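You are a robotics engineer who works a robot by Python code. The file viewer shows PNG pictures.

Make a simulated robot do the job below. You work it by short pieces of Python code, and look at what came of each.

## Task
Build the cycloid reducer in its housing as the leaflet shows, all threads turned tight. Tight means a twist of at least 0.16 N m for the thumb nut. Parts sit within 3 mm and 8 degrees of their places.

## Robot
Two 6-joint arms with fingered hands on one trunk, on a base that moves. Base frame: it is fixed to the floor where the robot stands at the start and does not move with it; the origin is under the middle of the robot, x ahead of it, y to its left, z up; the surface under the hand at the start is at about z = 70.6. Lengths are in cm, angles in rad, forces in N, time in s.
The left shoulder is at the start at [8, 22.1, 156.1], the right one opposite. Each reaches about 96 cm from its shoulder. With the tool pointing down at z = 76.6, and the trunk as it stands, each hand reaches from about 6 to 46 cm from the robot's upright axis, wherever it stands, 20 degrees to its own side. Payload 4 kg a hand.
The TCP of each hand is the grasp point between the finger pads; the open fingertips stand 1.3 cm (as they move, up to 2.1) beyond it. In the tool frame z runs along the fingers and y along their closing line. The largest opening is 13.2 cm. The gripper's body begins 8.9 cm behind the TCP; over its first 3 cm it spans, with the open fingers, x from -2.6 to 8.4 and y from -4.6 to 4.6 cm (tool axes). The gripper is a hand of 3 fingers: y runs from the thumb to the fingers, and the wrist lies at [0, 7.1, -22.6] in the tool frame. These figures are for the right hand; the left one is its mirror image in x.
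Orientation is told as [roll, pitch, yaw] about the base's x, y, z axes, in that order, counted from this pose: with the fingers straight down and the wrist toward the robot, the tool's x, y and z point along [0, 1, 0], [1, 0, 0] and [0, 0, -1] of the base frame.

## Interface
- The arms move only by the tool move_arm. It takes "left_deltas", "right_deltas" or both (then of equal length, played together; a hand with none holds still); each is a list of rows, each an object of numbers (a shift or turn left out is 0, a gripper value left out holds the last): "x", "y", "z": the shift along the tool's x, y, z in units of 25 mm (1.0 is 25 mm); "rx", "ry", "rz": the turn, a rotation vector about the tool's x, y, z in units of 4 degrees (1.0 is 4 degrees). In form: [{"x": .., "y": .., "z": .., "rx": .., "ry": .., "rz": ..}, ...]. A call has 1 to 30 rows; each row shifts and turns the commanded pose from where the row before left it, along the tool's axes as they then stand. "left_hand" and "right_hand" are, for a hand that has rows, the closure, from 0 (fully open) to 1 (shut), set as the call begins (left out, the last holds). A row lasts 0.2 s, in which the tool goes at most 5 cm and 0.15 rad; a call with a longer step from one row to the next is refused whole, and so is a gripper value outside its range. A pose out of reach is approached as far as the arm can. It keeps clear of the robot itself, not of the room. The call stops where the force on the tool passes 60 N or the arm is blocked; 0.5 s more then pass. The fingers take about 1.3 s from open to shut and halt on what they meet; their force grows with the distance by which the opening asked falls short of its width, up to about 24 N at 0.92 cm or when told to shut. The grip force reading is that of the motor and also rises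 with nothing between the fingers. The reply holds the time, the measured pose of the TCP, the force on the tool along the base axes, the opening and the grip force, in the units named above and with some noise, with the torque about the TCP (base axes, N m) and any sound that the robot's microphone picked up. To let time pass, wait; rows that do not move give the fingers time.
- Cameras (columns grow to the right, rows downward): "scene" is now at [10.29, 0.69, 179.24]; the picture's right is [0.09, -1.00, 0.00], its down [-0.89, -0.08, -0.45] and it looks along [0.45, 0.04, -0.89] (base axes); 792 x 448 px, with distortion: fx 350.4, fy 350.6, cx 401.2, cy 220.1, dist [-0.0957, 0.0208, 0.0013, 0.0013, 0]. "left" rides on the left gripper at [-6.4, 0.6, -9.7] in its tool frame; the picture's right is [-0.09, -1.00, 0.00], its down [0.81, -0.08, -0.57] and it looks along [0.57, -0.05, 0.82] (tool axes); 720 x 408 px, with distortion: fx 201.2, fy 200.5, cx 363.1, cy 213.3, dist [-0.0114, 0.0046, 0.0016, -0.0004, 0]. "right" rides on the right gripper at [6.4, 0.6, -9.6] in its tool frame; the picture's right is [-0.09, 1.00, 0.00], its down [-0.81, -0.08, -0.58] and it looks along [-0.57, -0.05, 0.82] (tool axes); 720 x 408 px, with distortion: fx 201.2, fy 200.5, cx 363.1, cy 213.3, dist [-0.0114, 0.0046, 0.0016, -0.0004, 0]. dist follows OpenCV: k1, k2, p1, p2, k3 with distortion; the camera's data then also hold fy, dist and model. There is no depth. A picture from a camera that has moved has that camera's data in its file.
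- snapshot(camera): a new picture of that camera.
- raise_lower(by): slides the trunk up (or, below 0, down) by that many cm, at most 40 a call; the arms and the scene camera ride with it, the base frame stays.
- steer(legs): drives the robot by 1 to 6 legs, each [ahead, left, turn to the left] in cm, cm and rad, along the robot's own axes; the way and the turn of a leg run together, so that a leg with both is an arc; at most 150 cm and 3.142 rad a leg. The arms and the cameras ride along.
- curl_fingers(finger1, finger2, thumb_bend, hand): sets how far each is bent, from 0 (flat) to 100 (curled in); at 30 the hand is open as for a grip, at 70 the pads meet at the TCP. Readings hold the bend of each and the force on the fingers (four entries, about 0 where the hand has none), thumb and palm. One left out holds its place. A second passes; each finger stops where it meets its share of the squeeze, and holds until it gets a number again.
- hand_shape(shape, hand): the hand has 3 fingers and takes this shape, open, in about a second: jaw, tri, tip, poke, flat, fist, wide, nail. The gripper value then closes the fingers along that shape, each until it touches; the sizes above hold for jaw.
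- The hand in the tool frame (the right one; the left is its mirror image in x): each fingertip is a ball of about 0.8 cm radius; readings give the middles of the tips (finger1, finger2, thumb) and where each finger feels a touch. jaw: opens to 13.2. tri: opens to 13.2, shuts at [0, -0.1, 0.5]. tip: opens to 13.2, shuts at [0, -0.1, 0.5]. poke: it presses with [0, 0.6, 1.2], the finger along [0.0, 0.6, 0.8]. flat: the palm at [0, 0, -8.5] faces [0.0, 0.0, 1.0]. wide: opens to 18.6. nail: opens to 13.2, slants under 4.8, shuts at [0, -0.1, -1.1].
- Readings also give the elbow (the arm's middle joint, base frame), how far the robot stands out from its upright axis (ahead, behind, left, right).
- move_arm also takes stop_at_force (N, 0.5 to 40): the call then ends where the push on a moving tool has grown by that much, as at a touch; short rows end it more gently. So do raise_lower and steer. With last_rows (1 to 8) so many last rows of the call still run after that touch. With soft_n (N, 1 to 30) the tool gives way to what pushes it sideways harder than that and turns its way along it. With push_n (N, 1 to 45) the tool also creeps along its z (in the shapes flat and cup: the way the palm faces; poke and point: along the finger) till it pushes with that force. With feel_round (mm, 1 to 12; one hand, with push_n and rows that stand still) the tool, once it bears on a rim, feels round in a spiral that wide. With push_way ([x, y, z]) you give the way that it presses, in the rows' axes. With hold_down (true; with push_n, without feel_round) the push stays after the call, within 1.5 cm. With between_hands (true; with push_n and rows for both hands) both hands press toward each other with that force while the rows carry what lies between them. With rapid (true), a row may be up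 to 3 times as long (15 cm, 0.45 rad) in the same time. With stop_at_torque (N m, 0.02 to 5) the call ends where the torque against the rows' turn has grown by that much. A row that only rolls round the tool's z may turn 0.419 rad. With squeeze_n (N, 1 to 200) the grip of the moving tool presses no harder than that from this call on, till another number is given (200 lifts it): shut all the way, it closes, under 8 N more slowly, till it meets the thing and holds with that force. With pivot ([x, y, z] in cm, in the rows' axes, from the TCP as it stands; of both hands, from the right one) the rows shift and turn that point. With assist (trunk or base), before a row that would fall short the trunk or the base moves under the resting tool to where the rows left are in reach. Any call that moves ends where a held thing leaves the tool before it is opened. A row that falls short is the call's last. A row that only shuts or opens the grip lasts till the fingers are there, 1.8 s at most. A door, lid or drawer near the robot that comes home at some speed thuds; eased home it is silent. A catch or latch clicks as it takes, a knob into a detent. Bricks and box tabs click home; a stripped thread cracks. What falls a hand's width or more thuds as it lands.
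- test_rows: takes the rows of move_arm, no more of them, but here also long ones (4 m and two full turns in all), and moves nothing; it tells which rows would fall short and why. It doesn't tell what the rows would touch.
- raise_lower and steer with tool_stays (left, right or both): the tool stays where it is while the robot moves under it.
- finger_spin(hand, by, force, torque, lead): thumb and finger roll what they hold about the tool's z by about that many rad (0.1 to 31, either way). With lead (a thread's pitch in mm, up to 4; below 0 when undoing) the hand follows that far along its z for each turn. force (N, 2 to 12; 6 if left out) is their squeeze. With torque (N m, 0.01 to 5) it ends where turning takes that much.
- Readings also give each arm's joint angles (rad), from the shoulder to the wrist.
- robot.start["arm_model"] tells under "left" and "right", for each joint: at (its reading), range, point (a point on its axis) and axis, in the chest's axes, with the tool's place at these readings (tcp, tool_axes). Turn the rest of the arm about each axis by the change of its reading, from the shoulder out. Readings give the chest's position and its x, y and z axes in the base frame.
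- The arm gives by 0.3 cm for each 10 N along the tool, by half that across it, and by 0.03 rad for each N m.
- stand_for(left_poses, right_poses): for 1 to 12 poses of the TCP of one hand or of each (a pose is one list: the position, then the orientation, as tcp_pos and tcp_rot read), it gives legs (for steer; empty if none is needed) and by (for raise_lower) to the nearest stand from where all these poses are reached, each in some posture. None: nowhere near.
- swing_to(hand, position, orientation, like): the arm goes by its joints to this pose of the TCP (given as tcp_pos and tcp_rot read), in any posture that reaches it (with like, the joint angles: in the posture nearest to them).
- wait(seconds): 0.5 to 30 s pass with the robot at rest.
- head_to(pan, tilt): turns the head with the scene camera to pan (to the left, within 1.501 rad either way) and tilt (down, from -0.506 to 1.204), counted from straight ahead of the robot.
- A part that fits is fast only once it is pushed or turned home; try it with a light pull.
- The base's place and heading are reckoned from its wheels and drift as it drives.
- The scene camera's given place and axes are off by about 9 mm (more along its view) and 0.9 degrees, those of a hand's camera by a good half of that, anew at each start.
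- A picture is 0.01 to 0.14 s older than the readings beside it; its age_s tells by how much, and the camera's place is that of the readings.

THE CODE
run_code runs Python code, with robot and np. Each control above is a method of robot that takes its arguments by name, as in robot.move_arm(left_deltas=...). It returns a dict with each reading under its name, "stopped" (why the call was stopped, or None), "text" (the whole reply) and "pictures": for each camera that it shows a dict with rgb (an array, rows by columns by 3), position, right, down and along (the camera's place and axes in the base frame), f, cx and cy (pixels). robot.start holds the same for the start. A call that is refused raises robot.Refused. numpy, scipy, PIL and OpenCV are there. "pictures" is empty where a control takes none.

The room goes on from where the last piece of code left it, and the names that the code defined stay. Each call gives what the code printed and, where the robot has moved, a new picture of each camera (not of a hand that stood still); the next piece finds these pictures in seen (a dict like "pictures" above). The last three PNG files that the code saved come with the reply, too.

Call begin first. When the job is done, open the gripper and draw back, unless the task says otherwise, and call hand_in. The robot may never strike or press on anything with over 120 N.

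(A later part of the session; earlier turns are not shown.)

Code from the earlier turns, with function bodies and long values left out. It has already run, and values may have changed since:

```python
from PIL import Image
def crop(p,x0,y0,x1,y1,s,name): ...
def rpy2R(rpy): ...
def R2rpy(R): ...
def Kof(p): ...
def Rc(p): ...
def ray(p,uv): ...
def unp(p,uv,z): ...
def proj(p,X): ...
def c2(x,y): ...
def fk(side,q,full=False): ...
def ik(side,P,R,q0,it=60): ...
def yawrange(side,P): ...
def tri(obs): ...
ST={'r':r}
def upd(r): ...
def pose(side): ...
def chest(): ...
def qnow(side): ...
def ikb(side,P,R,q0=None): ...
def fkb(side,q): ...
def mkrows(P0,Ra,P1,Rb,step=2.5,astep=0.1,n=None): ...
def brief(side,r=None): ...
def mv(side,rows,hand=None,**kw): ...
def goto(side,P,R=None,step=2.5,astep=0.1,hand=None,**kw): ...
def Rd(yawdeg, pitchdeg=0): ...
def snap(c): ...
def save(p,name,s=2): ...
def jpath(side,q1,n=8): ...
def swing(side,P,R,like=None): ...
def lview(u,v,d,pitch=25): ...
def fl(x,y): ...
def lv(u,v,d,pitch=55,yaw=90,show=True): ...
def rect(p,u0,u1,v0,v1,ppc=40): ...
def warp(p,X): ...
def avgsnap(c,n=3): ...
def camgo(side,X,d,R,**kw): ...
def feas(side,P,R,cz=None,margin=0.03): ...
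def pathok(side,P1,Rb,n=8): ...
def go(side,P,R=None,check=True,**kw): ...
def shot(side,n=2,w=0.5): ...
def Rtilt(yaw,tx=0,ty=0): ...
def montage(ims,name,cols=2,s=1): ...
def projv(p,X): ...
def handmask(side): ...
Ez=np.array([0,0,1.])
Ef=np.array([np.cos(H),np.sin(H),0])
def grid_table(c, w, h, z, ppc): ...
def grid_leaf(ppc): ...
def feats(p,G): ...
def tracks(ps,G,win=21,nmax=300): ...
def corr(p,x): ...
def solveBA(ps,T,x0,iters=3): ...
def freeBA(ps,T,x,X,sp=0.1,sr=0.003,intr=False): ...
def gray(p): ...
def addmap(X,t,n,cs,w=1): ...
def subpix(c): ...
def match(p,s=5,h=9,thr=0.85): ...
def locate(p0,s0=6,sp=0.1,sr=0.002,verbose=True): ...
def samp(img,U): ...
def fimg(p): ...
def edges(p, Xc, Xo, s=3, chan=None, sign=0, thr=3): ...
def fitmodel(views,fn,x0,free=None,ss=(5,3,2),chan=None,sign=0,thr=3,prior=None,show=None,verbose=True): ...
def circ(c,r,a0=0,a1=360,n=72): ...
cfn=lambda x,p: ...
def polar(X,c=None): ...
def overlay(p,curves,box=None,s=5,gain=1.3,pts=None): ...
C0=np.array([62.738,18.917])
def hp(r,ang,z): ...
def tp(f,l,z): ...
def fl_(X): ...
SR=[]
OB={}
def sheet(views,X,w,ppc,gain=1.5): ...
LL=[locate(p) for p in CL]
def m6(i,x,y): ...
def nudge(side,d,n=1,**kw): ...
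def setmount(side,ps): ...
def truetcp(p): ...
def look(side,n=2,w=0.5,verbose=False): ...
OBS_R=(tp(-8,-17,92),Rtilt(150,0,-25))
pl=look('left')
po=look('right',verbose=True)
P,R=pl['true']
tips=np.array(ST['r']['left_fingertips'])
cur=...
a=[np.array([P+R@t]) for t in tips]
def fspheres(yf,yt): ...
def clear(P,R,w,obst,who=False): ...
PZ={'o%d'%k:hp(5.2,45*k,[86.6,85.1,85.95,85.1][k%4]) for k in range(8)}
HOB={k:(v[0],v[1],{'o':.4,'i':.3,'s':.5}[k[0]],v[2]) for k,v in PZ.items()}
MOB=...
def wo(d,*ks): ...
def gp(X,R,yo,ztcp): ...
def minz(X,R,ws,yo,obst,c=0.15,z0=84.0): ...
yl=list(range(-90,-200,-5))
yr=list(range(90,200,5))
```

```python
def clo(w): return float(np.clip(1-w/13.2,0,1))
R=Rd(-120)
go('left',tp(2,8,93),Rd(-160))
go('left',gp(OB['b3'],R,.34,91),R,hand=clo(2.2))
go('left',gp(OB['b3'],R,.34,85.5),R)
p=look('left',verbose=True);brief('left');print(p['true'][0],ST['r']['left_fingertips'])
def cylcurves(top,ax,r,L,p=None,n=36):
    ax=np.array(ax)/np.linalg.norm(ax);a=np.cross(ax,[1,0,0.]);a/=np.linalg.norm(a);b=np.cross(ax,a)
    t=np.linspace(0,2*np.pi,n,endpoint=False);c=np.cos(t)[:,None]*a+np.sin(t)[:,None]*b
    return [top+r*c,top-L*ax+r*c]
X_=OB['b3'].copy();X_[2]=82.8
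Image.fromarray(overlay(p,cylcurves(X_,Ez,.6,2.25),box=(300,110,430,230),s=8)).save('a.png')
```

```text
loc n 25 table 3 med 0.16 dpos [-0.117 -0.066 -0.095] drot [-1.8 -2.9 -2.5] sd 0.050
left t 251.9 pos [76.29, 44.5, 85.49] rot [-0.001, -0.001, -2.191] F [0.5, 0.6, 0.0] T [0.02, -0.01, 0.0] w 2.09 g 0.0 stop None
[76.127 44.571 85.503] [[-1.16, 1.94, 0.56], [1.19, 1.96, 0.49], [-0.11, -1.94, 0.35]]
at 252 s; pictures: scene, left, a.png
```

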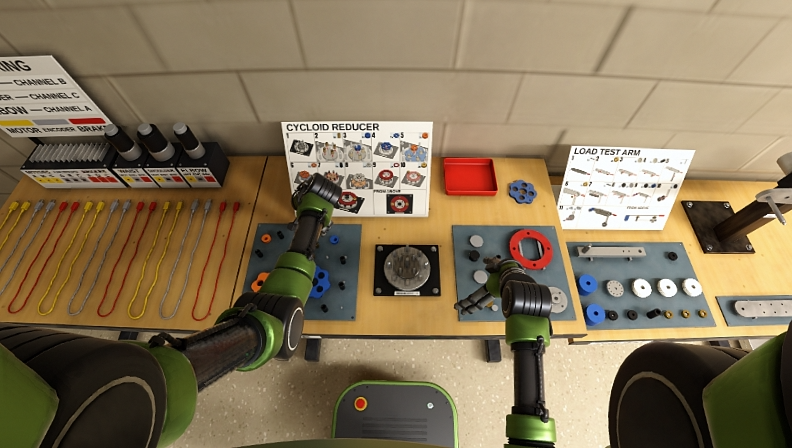

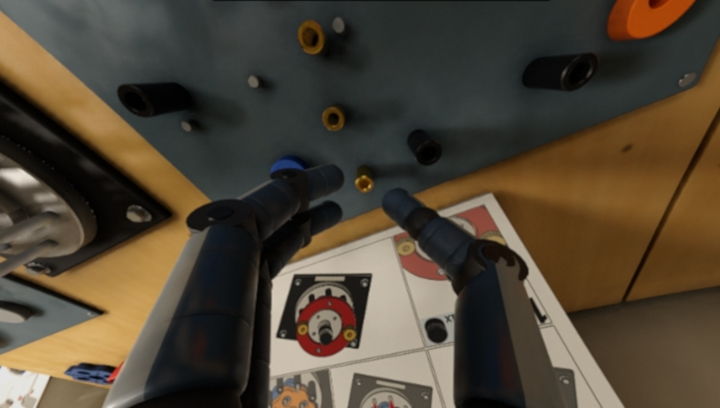

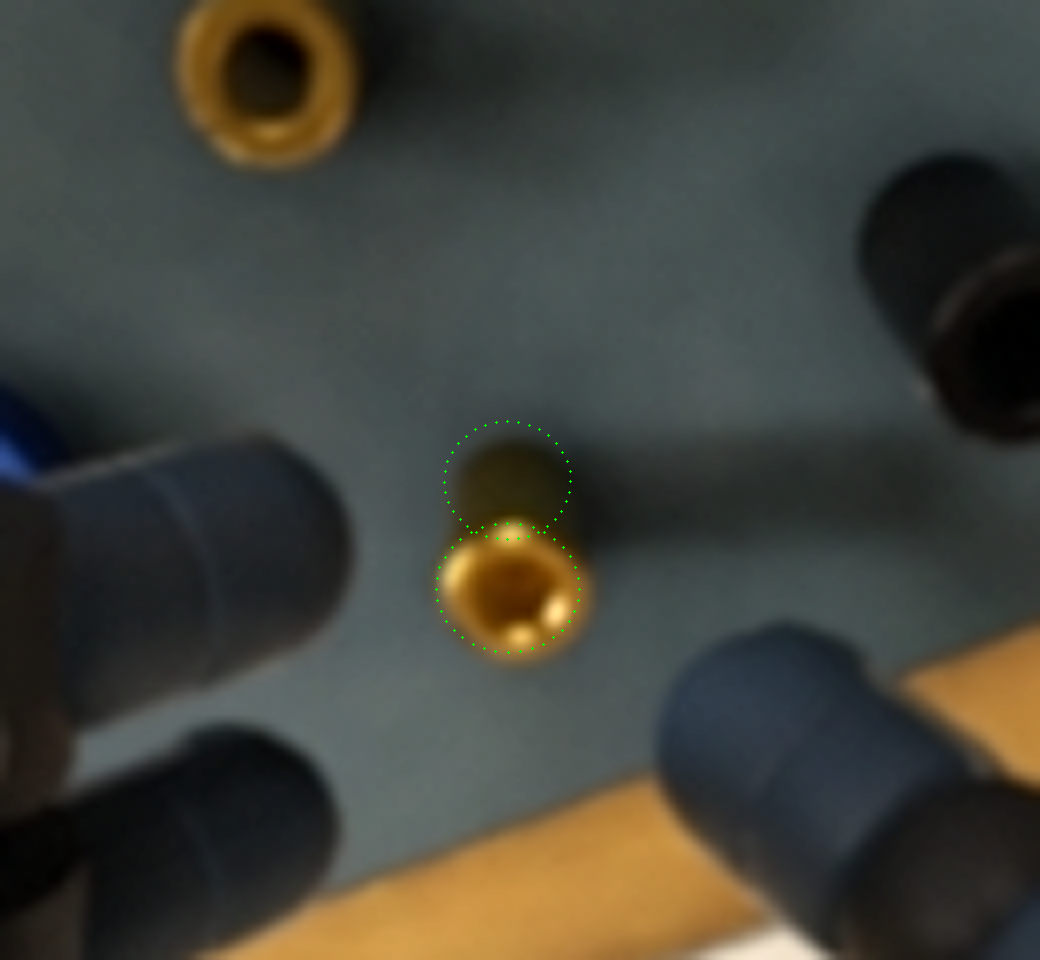

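```python
def cylmodel(top,ax,r,L,p,ntop=28,nb=14,ns=7,fulltop=True):
    ax=np.array(ax,float);ax/=np.linalg.norm(ax);v=np.array(p['position'])-top;v=v-ax*(v@ax);d=np.linalg.norm(v);a=v/d;b=np.cross(ax,a)
    al=np.arccos(min(0.99,r/d))
    def arc(t,c):
        N=np.cos(t)[:,None]*a+np.sin(t)[:,None]*b;return c+r*N,N,np.cross(ax,N)
    t=np.linspace(0,2*np.pi,ntop,endpoint=False) if fulltop else np.linspace(al,2*np.pi-al,ntop)
    parts=[arc(t,top),arc(np.linspace(-al,al,nb),top-L*ax)]
    for s in (1,-1):
        N=np.cos(al)*a+s*np.sin(al)*b;h=np.linspace(0.15,0.9,ns)[:,None]*L
        parts.append((top+r*N-h*ax,np.tile(N,(ns,1)),np.tile(ax,(ns,1))))
    return tuple(np.vstack([q[i] for q in parts]) for i in range(3))
vc=lambda x,p:cylmodel(x[:3],Ez,x[3],x[4],p,fulltop=False)
pb=p
FIT={}
for k,vs in (('b1',LL[:6]+[pb]),('b2',LL[:6]+[pb]),('b3',LL[:3]+LL[4:6]+[pb]),('bushR',SR[1:])):
    FIT[k]=fitmodel(vs,vc,np.r_[OB[k],.6,2.1],ss=(3,2,1.5),chan=(1,0,-1),sign=-1,thr=2)
for k,vs in (('r1',LL[:4]),('r2',[LL[3],LL[4],LL[5]]),('r3',LL[2:6]+[pb]),('r4',LL[:3]+LL[4:6]+[pb]),('r5',LL[:5]+[pb]),('r6',LL[:2]+LL[3:5]),('rolR1',SR),('rolR2',SR)):
    FIT[k]=fitmodel(vs,vc,np.r_[OB[k],.7,OB[k][2]-80.6],ss=(3,2,1.5),chan=(.33,.33,.33),sign=1,thr=2)
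for k,vs in (('eccB',LL[:6]),('eccO',LL[:5])):
    FIT[k]=fitmodel(vs,vc,np.r_[OB[k],1.35,1.0],ss=(4,2,1.5),chan=(-1,0,1) if k=='eccB' else (1,0,-1),sign=-1,thr=2)
ims=[overlay(pb,[vc(FIT[k],pb)[0]],s=8,gain=1.6) for k in ('b3','r4','r5','r3')]
def hcat(ims,name):
    h=max(i.shape[0] for i in ims);Image.fromarray(np.hstack([np.pad(i,((0,h-i.shape[0]),(0,4),(0,0))) for i in ims])).save(name)
hcat(ims[:3],'a.png')
```

```text
fit [68.504, 46.133, 82.917, 0.569, 1.935] n 380 med 0.24
fit [71.898, 45.046, 82.912, 0.576, 1.94] n 380 med 0.21
fit [76.232, 44.545, 82.958, 0.558, 1.98] n 309 med 0.21
fit [55.762, -14.45, 83.091, 0.55, 2.004] n 318 med 0.52
fit [52.336, 42.147, 83.519, 0.724, 2.687] n 210 med 0.31
fit [58.496, 37.481, 83.756, 0.71, 2.831] n 154 med 0.11
fit [66.254, 37.275, 83.646, 0.721, 2.785] n 279 med 0.16
fit [76.027, 48.897, 83.671, 0.708, 2.797] n 336 med 0.15
fit [75.859, 56.231, 83.643, 0.713, 2.82] n 336 med 0.20
fit [70.044, 62.072, 83.676, 0.713, 2.826] n 224 med 0.14
fit [63.35, -7.46, 83.741, 0.73, 2.789] n 372 med 0.29
fit [56.532, -9.424, 83.723, 0.731, 2.778] n 388 med 0.32
fit [73.54, 39.936, 81.815, 1.298, 0.877] n 320 med 0.13
fit [75.396, 60.849, 81.793, 1.305, 0.954] n 258 med 0.16
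at 252 s; pictures: a.png
```

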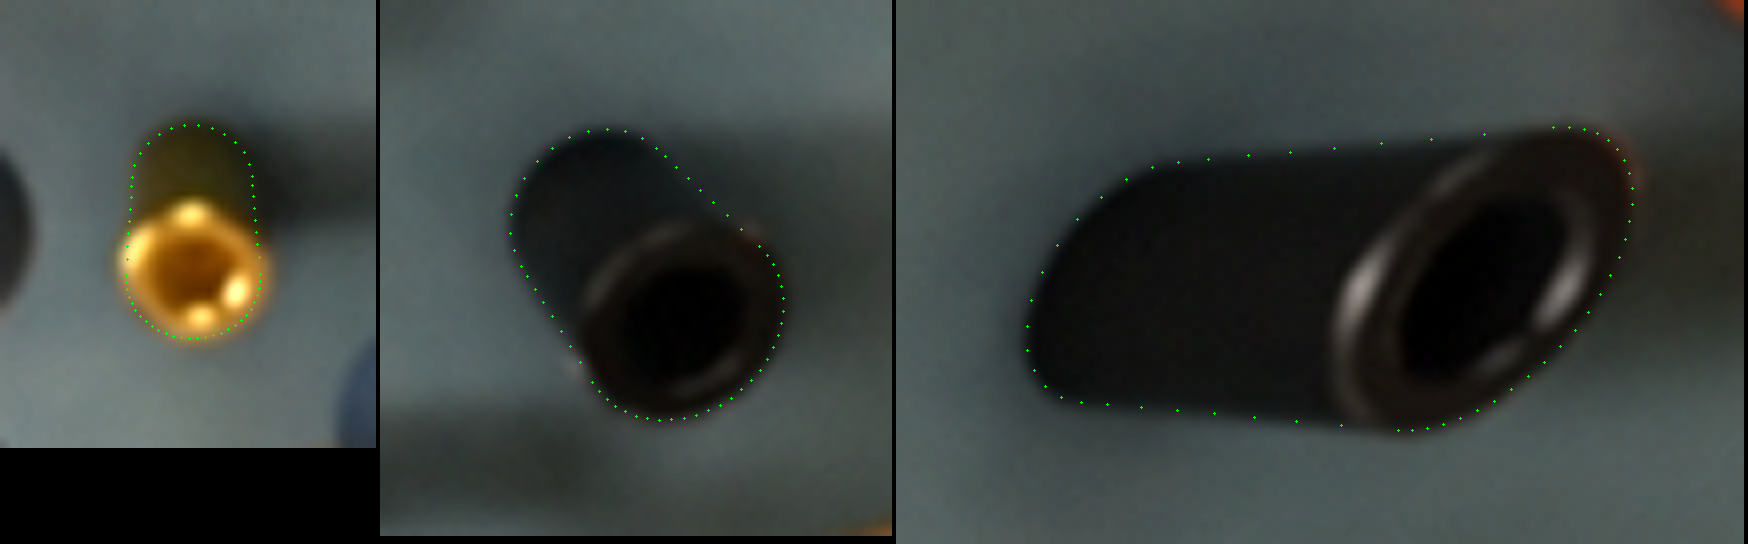

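```python
for k in FIT: OB[k]=FIT[k][:3].copy();MOB[k]=(OB[k][0],OB[k][1],FIT[k][3],OB[k][2])
def tmove(side,p,Pt,Rt=None,n=None,step=1.0,**kw):
    P,R=p['true'];Rt=R if Rt is None else Rt
    return mv(side,mkrows(P,R,Pt,Rt,step,0.08,n),**kw)
def fing(side):
    r=ST['r'];print('  tips',r[side+'_fingertips'],'ff',r[side+'_finger forces'])
x=fitmodel([pb],vc,np.r_[OB['b3'][:2],82.9,.565,1.95],free=[0,1],ss=(3,2,1.5),chan=(1,0,-1),sign=-1,thr=2)
R=Rd(-120)
r=tmove('left',pb,gp(x[:3],R,.33,82.95),R,stop_at_force=3);brief('left')
p=look('left',verbose=True);print(p['true'][1].T@(x[:3]-p['true'][0]))
pa=p
Image.fromarray(overlay(p,[vc(x,p)[0]],box=(300,140,430,260),s=7)).save('a.png')
```

```text
fit [76.249, 44.569, 82.9, 0.565, 1.95] n 51 med 0.20
left t 253.4 pos [76.61, 44.82, 82.92] rot [-0.001, -0.001, -2.191] F [-0.3, -0.6, -0.2] T [-0.02, 0.02, 0.02] w 2.09 g 0.1 stop None
loc n 16 table 1 med 0.21 dpos [-0.14  -0.109 -0.121] drot [ 0.1 -0.4 -0.8] sd 0.031
[-0.044  0.294  0.12 ]
at 254 s; pictures: scene, left, a.png
```

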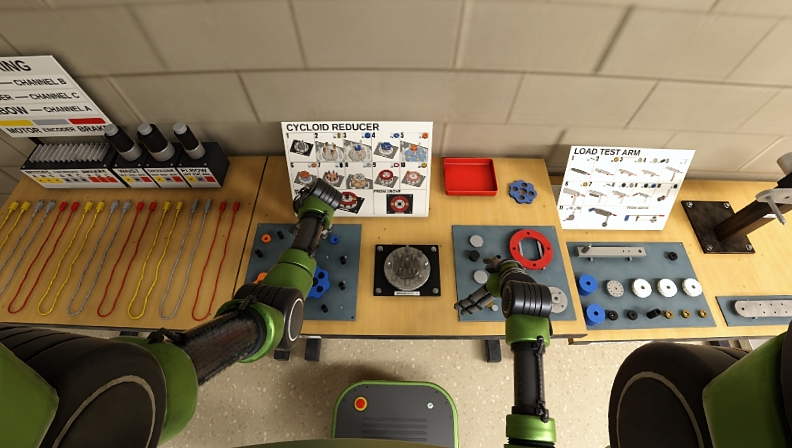

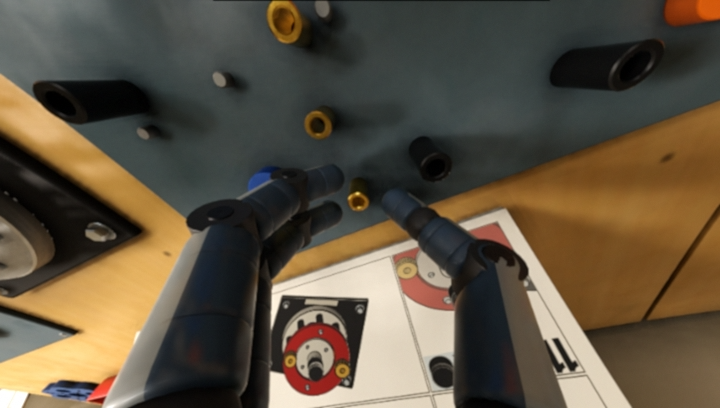

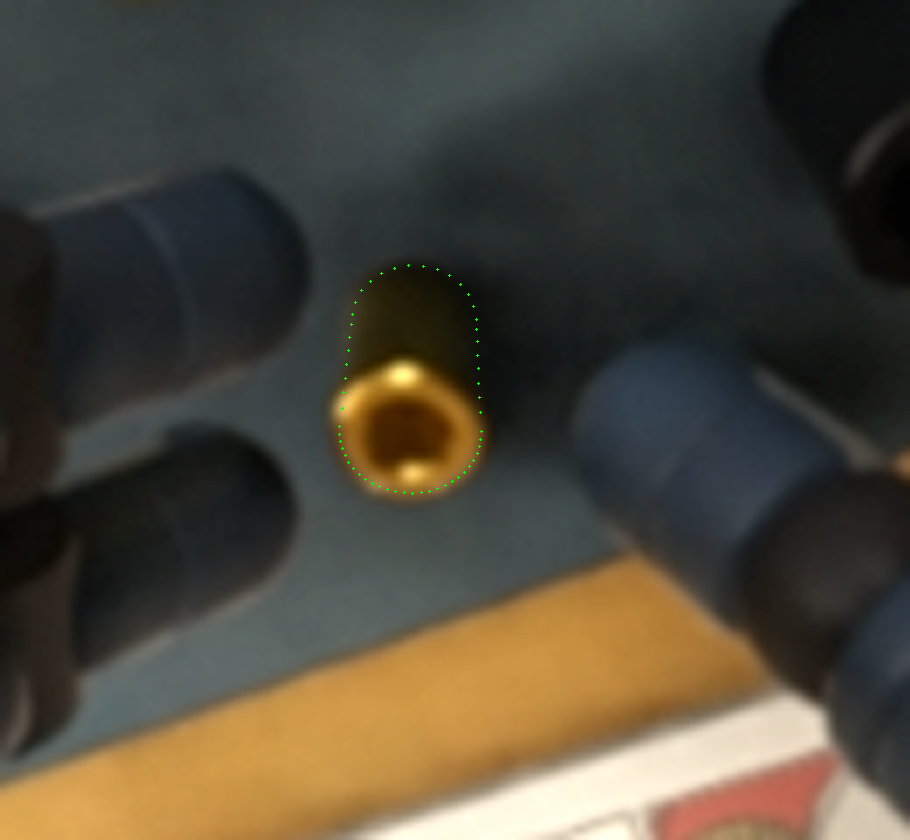

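```python
r=mv('left',[{}],hand=1.0,squeeze_n=6);r=upd(robot.wait(seconds=1.0));brief('left');fing('left');print(r['text'])
p=look('left',verbose=True)
Image.fromarray(overlay(p,[vc(x,p)[0]],box=(300,140,430,260),s=7,gain=1.8)).save('a.png')
```

```text
left t 256.4 pos [76.6, 44.82, 82.93] rot [-0.001, -0.001, -2.191] F [-0.1, 0.2, -0.1] T [-0.02, -0.04, 0.01] w 0.05 g 6.4 stop None
  tips [[-1.26, 0.78, 0.48], [1.18, 0.78, 0.48], [0.08, -0.83, 0.46]] ff [3.3, 3.5, 0.0, 0.1, 5.2, 0.0]
t: 256.4
left_tcp_pos: [76.6, 44.82, 82.93]
left_tcp_rot: [-0.001, -0.001, -2.191]
left_ft_force: [-0.1, 0.2, -0.1]
left_mean force: [-0.2, 0.02, -0.13]
left_wrist_torque: [-0.02, -0.04, 0.01]
left_gripper_width: 0.05
left_grip_force: 6.4
left_shape: tip
left_bend: [70.0, 70.0, 71.0]
left_finger forces: [3.3, 3.5, 0.0, 0.1, 5.2, 0.0]
left_fingertips: [[-1.26, 0.78, 0.48], [1.18, 0.78, 0.48], [0.08, -0.83, 0.46]]
left_touch: [[-0.61, 0.62, 0.49], [0.62, 0.59, 0.52], [0.04, -0.09, 0.39]]
left_joint angles: [-0.08, 0.353, 0.0, 0.958, -0.714, -1.089, -1.742]
left_elbow: [40.42, 45.0, 118.26]
right_tcp_pos: [53.02, 2.8, 92.06]
right_tcp_rot: [-0.434, 0.002, 2.519]
right_ft_force: [0.1, 0.5, 0.0]
right_mean force: [-0.3, -0.02, 0.07]
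right_wrist_torque: [-0.05, 0.01, 0.01]
right_gripper_width: 13.12
right_grip_force: 0.1
right_shape: jaw
right_bend: [30.0, 30.0, 30.0]
right_finger forces: [0.1, 0.0, 0.0, 0.0, 0.0, 0.0]
right_fingertips: [[1.22, 7.35, 0.53], [-1.19, 7.43, 0.51], [-0.05, -7.41, 0.46]]
right_joint angles: [0.103, -0.435, 0.0, 2.0, 0.044, -0.761, -2.578]
right_elbow: [8.07, 6.1, 116.69]
trunk travel left (down, up): [-77.4, 6.6]
robot x, y, heading: [14.63, 26.58, -0.095]
stands out: [64.0, 29.0, 29.8, 31.3]
chest position: [14.64, 26.39, 152.12]
chest axes: [[0.9952, -0.0979, -0.0017], [0.0979, 0.9952, 0.0001], [0.0017, -0.0002, 1.0]]
head pan, tilt: [0.002, 1.051]
loc n 18 table 2 med 0.23 dpos [-0.13  -0.081 -0.117] drot [-0.7 -0.3 -1.7] sd 0.031
at 257 s; pictures: scene, left, a.png
```

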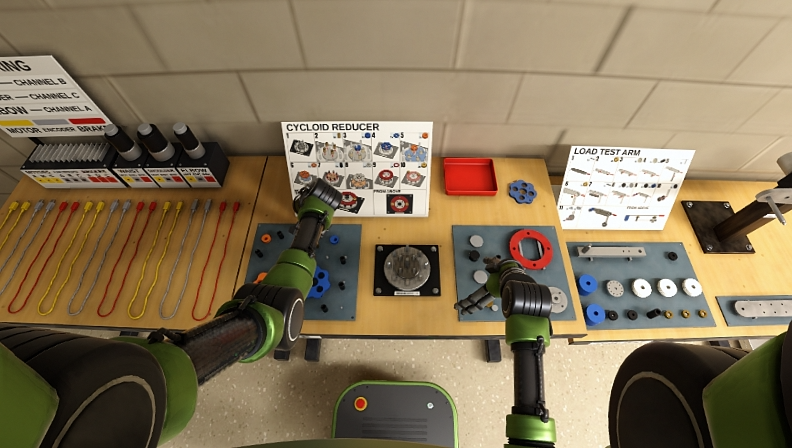

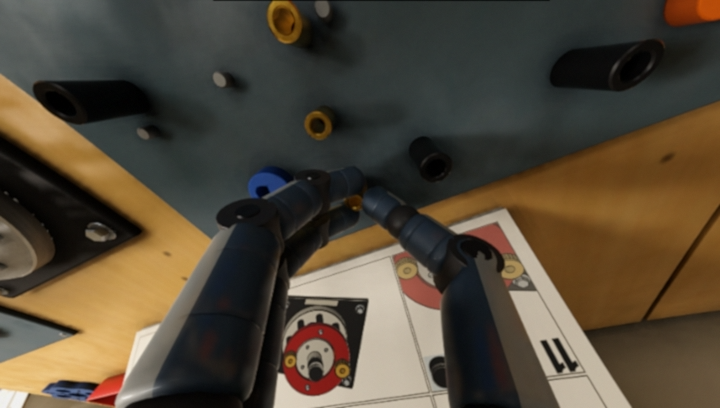

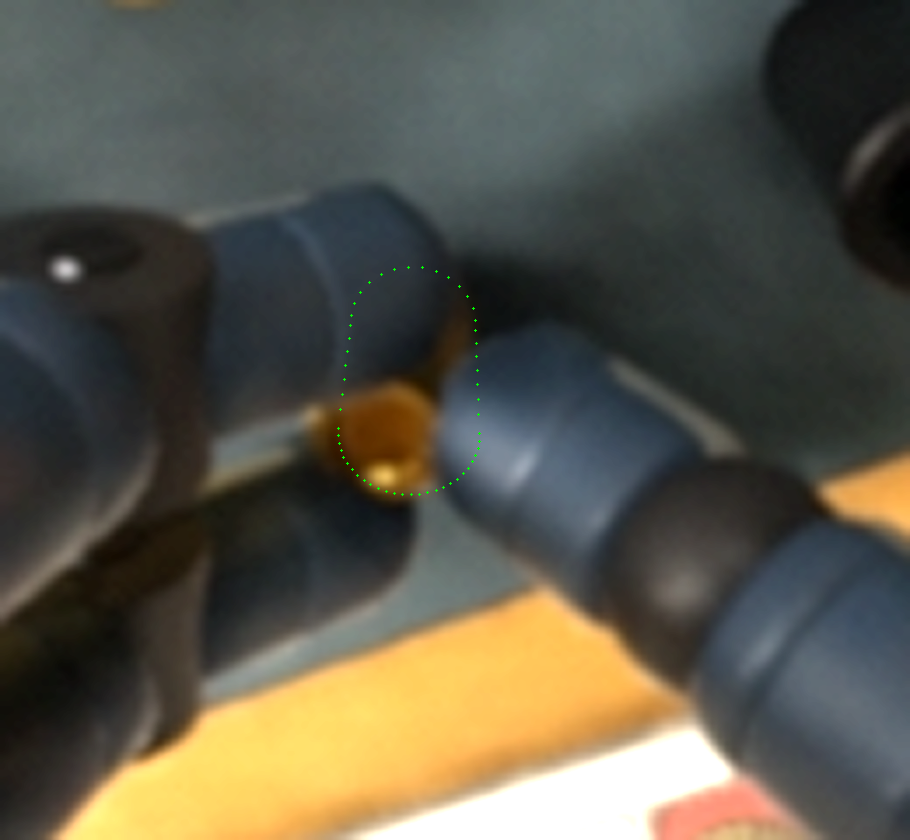

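```python
nudge('left',[0,0,2],n=3);brief('left');fing('left')
go('left',pose('left')[0]+[0,0,7])
R=Rd(-120)
go('left',gp(PZ['i0'],R,.5,92),R)
go('left',gp(PZ['i0'],R,.5,90),R)
pl=look('left',verbose=True);fing('left')
OBS_R=(tp(-3,-12,89.5),Rtilt(155,0,-25))
print(pathok('right',*OBS_R))
go('right',*OBS_R)
po=look('right',3,verbose=True)
P,R=pl['true'];top=P+R@np.array([0,.5,.12])
Image.fromarray(overlay(po,[cylmodel(top,Ez,.58,2.05,po)[0],PZ['i0'][None]],s=8,gain=1.6)).save('a.png')
```

```text
left t 258.0 pos [76.42, 44.84, 84.98] rot [-0.001, -0.001, -2.191] F [-0.4, 0.0, -0.2] T [-0.03, -0.01, -0.03] w 0.05 g 6.0 stop None
  tips [[-1.26, 0.78, 0.48], [1.18, 0.78, 0.48], [0.08, -0.83, 0.46]] ff [3.3, 3.5, 0.1, 0.0, 5.4, 0.0]
loc n 63 table 16 med 0.15 dpos [-0.108 -0.002  0.003] drot [-1.4  0.9 -1.2] sd 0.022
  tips [[-1.22, 0.52, 0.46], [1.18, 0.44, 0.35], [-0.06, -0.37, 0.27]] ff [0.1, 0.0, 0.0, 0.0, 0.0, 0.1]
(True, array([-0.063, -0.272,  0.   ,  1.806, -0.036, -0.732, -2.465]))
loc n 118 table 15 med 0.13 dpos [0.145 0.147 0.092] drot [ 0.9  1.9 -0.8] sd 0.035
at 266 s; pictures: scene, right, left, a.png
```

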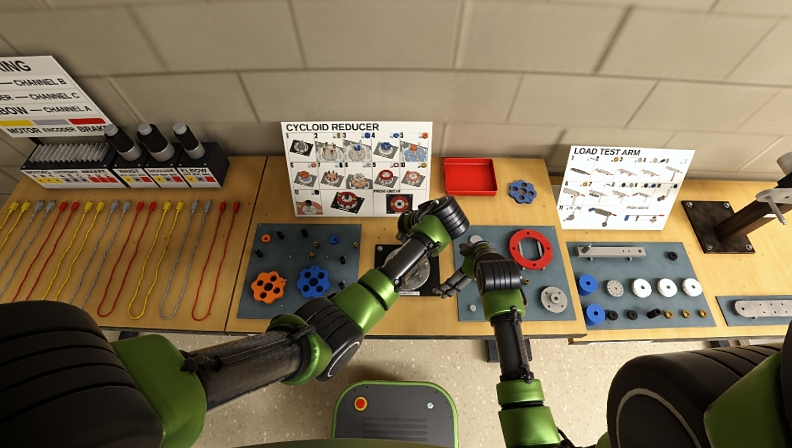

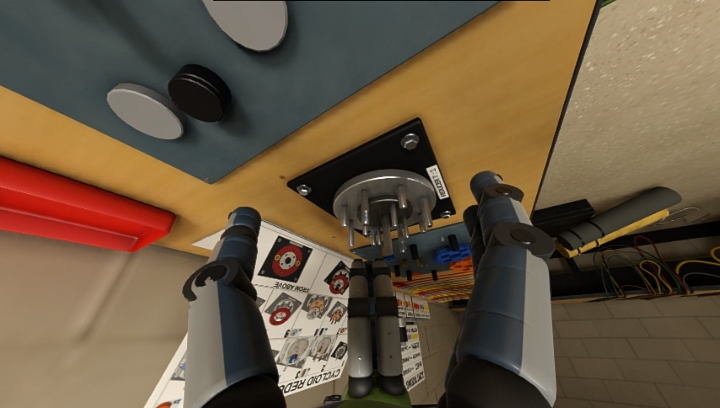

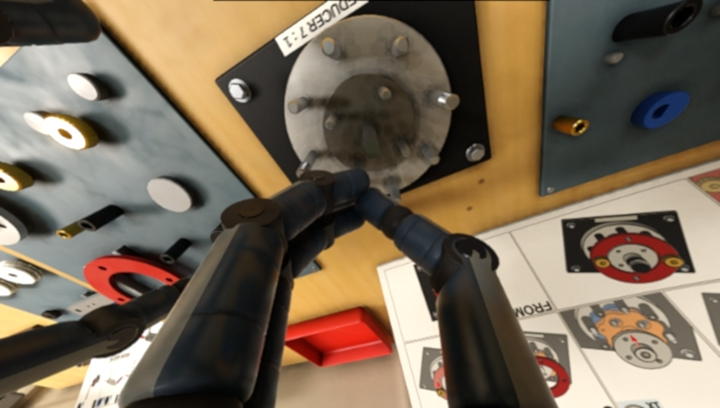

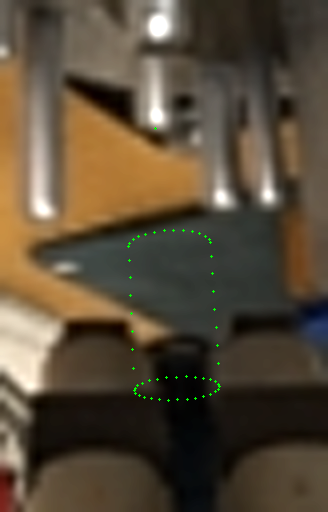

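```python
X_=unp(pl,(580,127),82.9);print(X_,fl_(X_))
go('left',pose('left')[0]+[0,0,3],hand=clo(2.2))
R=Rd(-120)
go('left',gp(X_,R,.5,92),R)
p1_=look('left',verbose=True)
go('left',gp(X_,R,.5,86),R)
p2_=look('left',verbose=True)
x=fitmodel([pl,p1_,p2_],vc,np.r_[X_,.565,1.95],ss=(4,3,2,1.5),chan=(1,0,-1),sign=-1,thr=2)
hcat([overlay(p,[vc(x,p)[0]],s=8,gain=1.4) for p in (pl,p1_,p2_)],'a.png')
```

```text
[70.891 33.335 82.9  ] [ 6.703 15.146]
loc n 95 table 10 med 0.16 dpos [-0.247 -0.022  0.13 ] drot [ 1.4  0.3 -2.3] sd 0.015
SHORT 0.45 0.005 [1.047, -4.887]
trunk travel left (down, up): [-77.4, 6.6]
robot x, y, heading: [14.63, 26.58, -0.095]
stands out: [59.9, 29.0, 31.2, 29.8]
chest position: [14.73, 26.42, 152.07]
chest axes: [[0.9952, -0.0979, -0.0019], [0.0979, 0.9952, 0.0004], [0.0018, -0.0005, 1.0]]
head pan, tilt: [0.002, 1.051]
loc n 46 table 4 med 0.16 dpos [-0.074 -0.006  0.031] drot [-1.5  1.4 -0.4] sd 0.017
fit [70.927, 33.331, 82.87, 0.575, 1.947] n 153 med 0.17
at 272 s; pictures: scene, left, a.png
```

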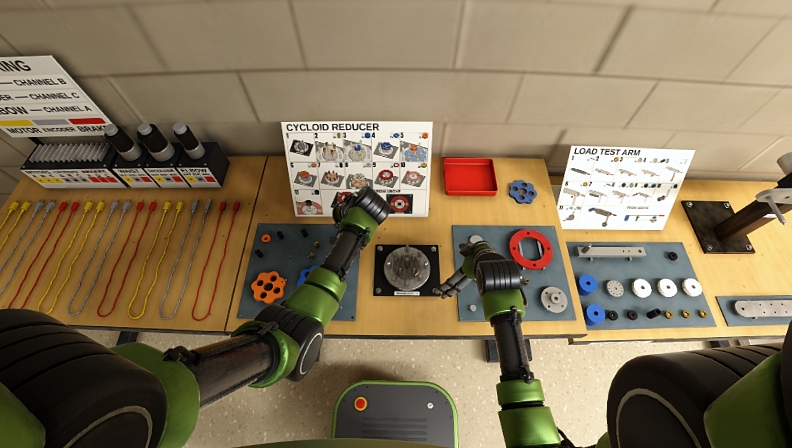

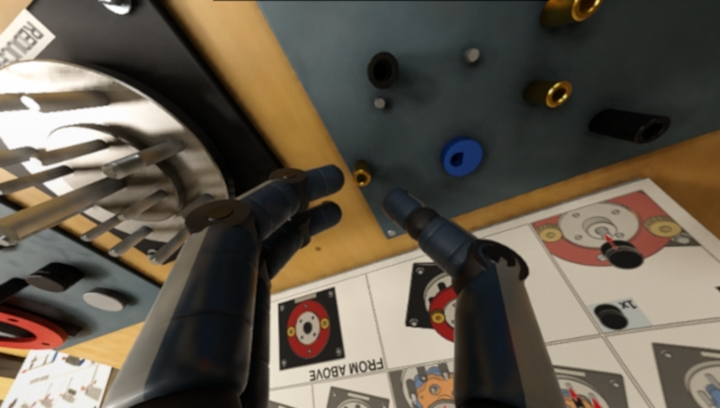

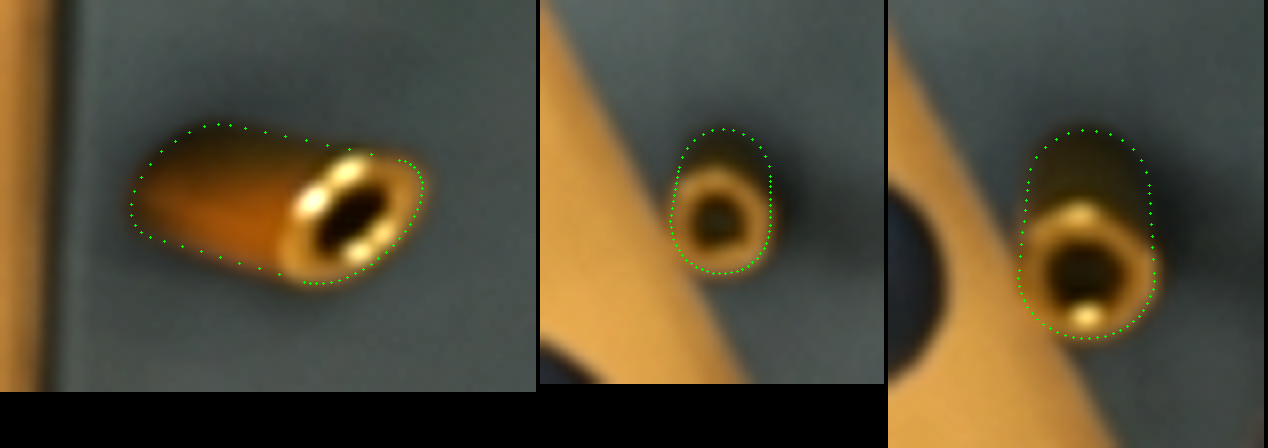

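```python
OB['b3']=x[:3].copy();MOB['b3']=(x[0],x[1],.6,82.9)
R=Rd(-165)
print(clear(gp(x[:3],R,.4,82.9),R,2.0,wo(MOB,'b3'),True),pathok('left',gp(x[:3],R,.4,85),R))
go('left',gp(x[:3],R,.4,85.5),R)
P2=(tp(1,3,90.5),Rtilt(160,0,-22));print(pathok('right',*P2),clear(*P2,13.2,HOB,True))
go('right',tp(-3,-10,92));go('right',*P2)
p=look('left',verbose=True)
x=fitmodel([p],vc,x,free=[0,1],ss=(3,2,1.5),chan=(1,0,-1),sign=-1,thr=2)
r=tmove('left',p,gp(x[:3],R,.4,82.8),R,stop_at_force=3);brief('left')
p=look('left',verbose=True);print(p['true'][1].T@(x[:3]-p['true'][0]))
po=look('right',3,verbose=True)
hcat([overlay(po,[vc(x,po)[0]],s=10,gain=1.6),overlay(p,[vc(x,p)[0]],s=8,gain=1.6)],'a.png')
```

```text
(1.76, 'peg3') (True, array([-0.27 ,  0.148,  0.   ,  1.298, -0.44 , -0.87 , -2.423]))
(True, array([-0.478, -0.042,  0.   ,  1.634, -0.367, -0.889, -2.045])) (4.02, 'o2')
loc n 47 table 11 med 0.29 dpos [-0.077 -0.086  0.046] drot [-0.7  2.2  0.2] sd 0.021
fit [70.91, 33.289, 82.87, 0.575, 1.947] n 46 med 0.31
left t 278.7 pos [71.44, 33.47, 82.71] rot [0.005, -0.007, -2.974] F [0.0, 0.8, -0.8] T [0.02, -0.05, 0.01] w 2.18 g 0.0 stop None
loc n 32 table 8 med 0.29 dpos [-0.093 -0.218  0.063] drot [-2.2  0.7  1. ] sd 0.029
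[ 0.049  0.326 -0.08 ]
loc n 100 table 14 med 0.13 dpos [ 0.036  0.131 -0.06 ] drot [ 0.8  1.1 -2.2] sd 0.019
at 280 s; pictures: scene, right, left, a.png
```

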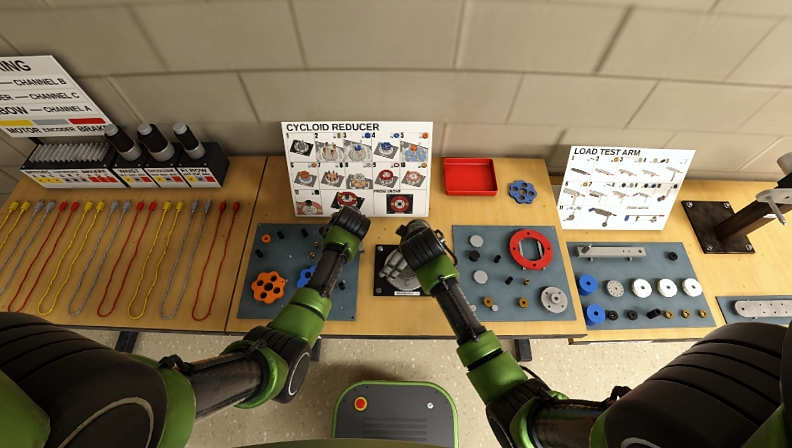

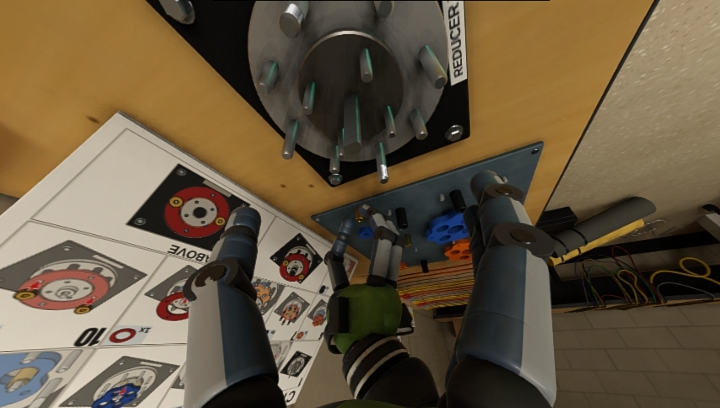

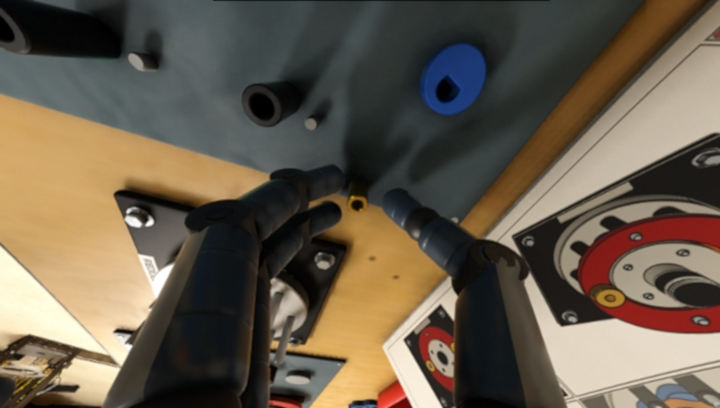

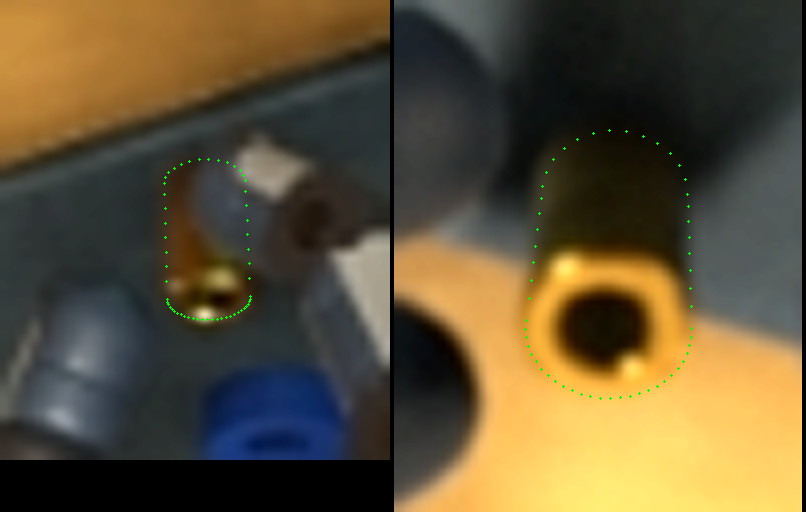

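```python
def fing(side):
    r=ST['r'];print('  w',r[side+'_gripper_width'],'g',r[side+'_grip_force'],'tips',r[side+'_fingertips'],'ff',r[side+'_finger forces'],'touch',r.get(side+'_touch'))
ims=[]
for w in (1.0,0.65,0.3):
    r=mv('left',[{}],hand=clo(w),squeeze_n=6);r=upd(robot.wait(seconds=1.0));print(w);fing('left')
    q=dict(p);q['rgb']=snap('left')['rgb'];ims.append(overlay(q,[vc(x,p)[0]],s=7,gain=2))
r=upd(robot.wait(seconds=4.0));fing('left')
hcat(ims,'a.png')
```

```text
1.0
  w 1.01 g 0.1 tips [[-1.16, 1.33, 0.51], [1.19, 1.32, 0.55], [-0.02, -1.32, 0.38]] ff [0.1, 0.0, 0.0, 0.1, 0.0, 0.0] touch None
0.65
  w 0.31 g 1.0 tips [[-1.25, 1.04, 0.62], [1.24, 0.91, 0.5], [-0.02, -1.11, 0.42]] ff [0.4, 0.7, 0.1, 0.1, 0.5, 0.0] touch [[-0.52, 0.71, 0.62], [0.53, 0.53, 0.47], [0.0, -0.18, 0.46]]
0.3
  w 0.22 g 0.0 tips [[-1.29, 1.03, 0.53], [1.17, 0.97, 0.65], [0.02, -1.13, 0.39]] ff [0.5, 0.6, 0.1, 0.0, 0.6, 0.0] touch [[-0.51, 0.72, 0.51], [0.45, 0.59, 0.62], [0.09, -0.35, 0.37]]
  w 0.3 g 0.0 tips [[-1.19, 1.04, 0.5], [1.2, 0.97, 0.55], [0.02, -1.13, 0.39]] ff [0.7, 0.6, 0.1, 0.0, 0.7, 0.0] touch [[-0.48, 0.73, 0.52], [0.52, 0.61, 0.47], [0.18, -0.35, 0.5]]
at 290 s; pictures: scene, left, a.png
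```

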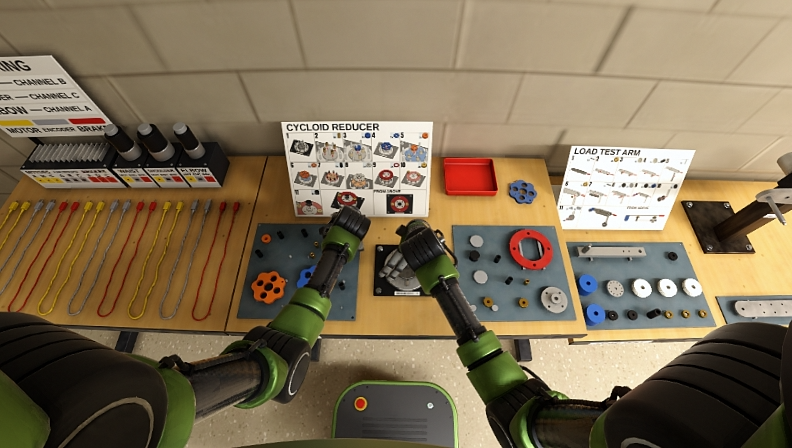

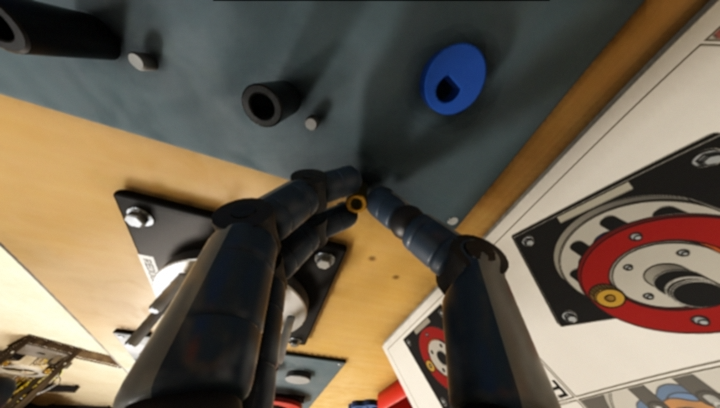

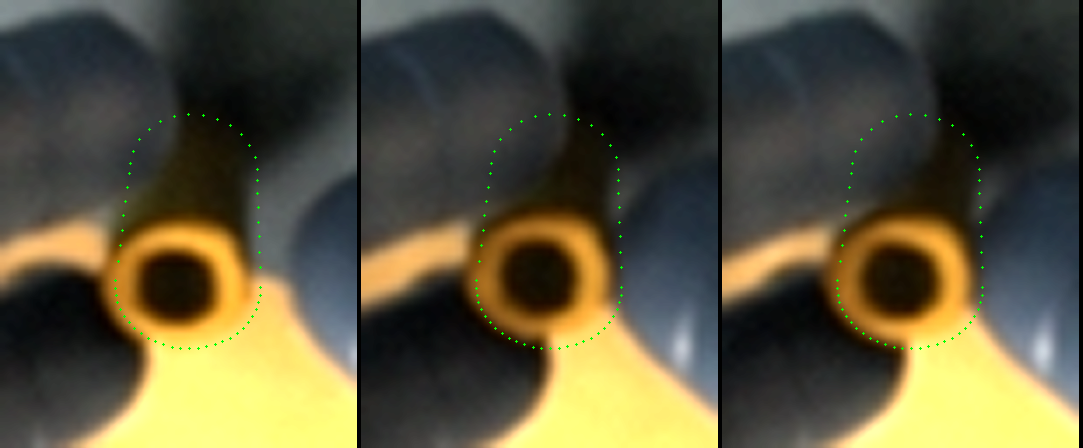

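```python
r=mv('left',[{}],hand=clo(0.08),squeeze_n=2.5);r=upd(robot.wait(seconds=1.5));fing('left')
p=look('left');ims=[overlay(p,[vc(x,p)[0]],s=7,gain=2)]
nudge('left',[0,0,0.5],n=2);r=upd(robot.wait(seconds=3));fing('left')
for i in range(2):
    nudge('left',2.5*Ef,n=1);nudge('left',-2.5*Ef,n=1)
r=upd(robot.wait(seconds=3));fing('left')
p=look('left');po=look('right',3)
x2=x+[0,0,.5,0,0]
ims+=[overlay(p,[vc(x2,p)[0]],s=7,gain=2),overlay(po,[vc(x2,po)[0]],s=10,gain=1.6)]
hcat(ims,'a.png')
```

```text
w 0.0 g 2.0 tips [[-1.23, 0.8, 0.6], [1.2, 0.75, 0.59], [0.02, -1.01, 0.36]] ff [2.1, 1.9, 0.0, 0.0, 3.0, 0.1] touch [[-0.53, 0.49, 0.64], [0.46, 0.54, 0.67], [-0.01, -0.23, 0.55]]
  w 0.0 g 2.7 tips [[-1.23, 0.8, 0.6], [1.2, 0.75, 0.59], [0.02, -1.01, 0.36]] ff [2.0, 1.9, 0.0, 0.0, 3.2, 0.1] touch [[-0.63, 0.45, 0.61], [0.46, 0.54, 0.61], [-0.02, -0.19, 0.52]]
  w 0.0 g 2.2 tips [[-1.23, 0.8, 0.6], [1.2, 0.75, 0.59], [0.02, -1.01, 0.36]] ff [2.1, 1.8, 0.0, 0.0, 3.1, 0.0] touch [[-0.62, 0.52, 0.45], [0.43, 0.49, 0.56], [0.08, -0.12, 0.53]]
at 304 s; pictures: scene, left, a.png
```

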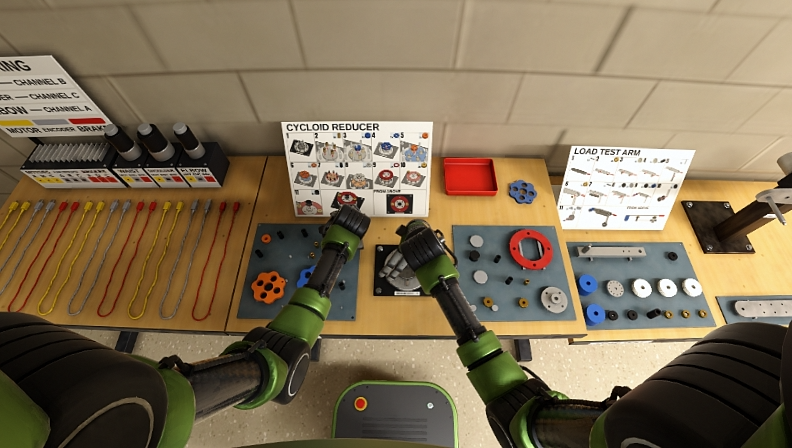

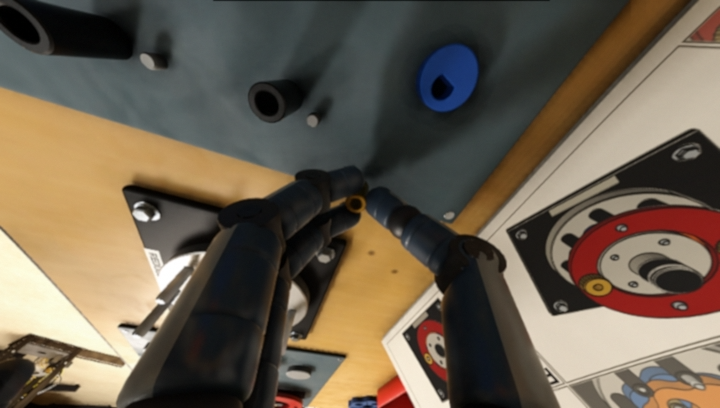

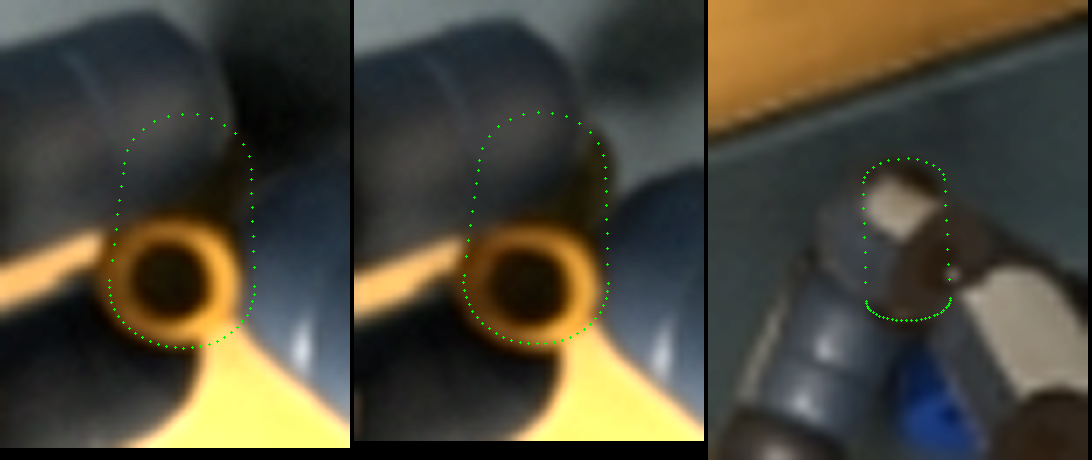

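```python
go('right',tp(-3,-10,92));go('right',tp(-1,-11,88.5),Rtilt(172,0,-28)) if pathok('right',tp(-1,-11,88.5),Rtilt(172,0,-28))[0] else go('right',*OBS_R)
R=Rd(-120)
go('left',pose('left')[0]+[0,0,8],step=1.2)
go('left',gp(PZ['i0'],R,.4,91.5),R,step=1.2,astep=0.06)
go('left',gp(PZ['i0'],R,.4,89.6),R,step=1)
pl=look('left',verbose=True);fing('left')
po=look('right',3,verbose=True);print(po['q'])
P,R=pl['true'];top=P+R@np.array([0,.4,-.08])
hcat([overlay(p,[cylmodel(top,Ez,.58,1.97,p)[0],PZ['i0'][None]],s=s,gain=1.6) for p,s in ((po,10),(pl,7))],'a.png')
```

```text
loc n 59 table 13 med 0.18 dpos [-0.056  0.004  0.008] drot [-2.6  1.   0.1] sd 0.024
  w 0.0 g 2.4 tips [[-1.23, 0.8, 0.6], [1.2, 0.75, 0.59], [0.02, -1.01, 0.36]] ff [2.2, 2.2, 0.0, 0.0, 3.0, 0.2] touch [[-0.68, 0.56, 0.47], [0.63, 0.5, 0.51], [0.02, -0.18, 0.54]]
loc n 119 table 16 med 0.13 dpos [0.003 0.242 0.027] drot [0.2 1.4 0.6] sd 0.040
[-0.059 -0.278  0.     1.812 -0.031 -0.731 -2.475]
at 314 s; pictures: scene, right, left, a.png
```

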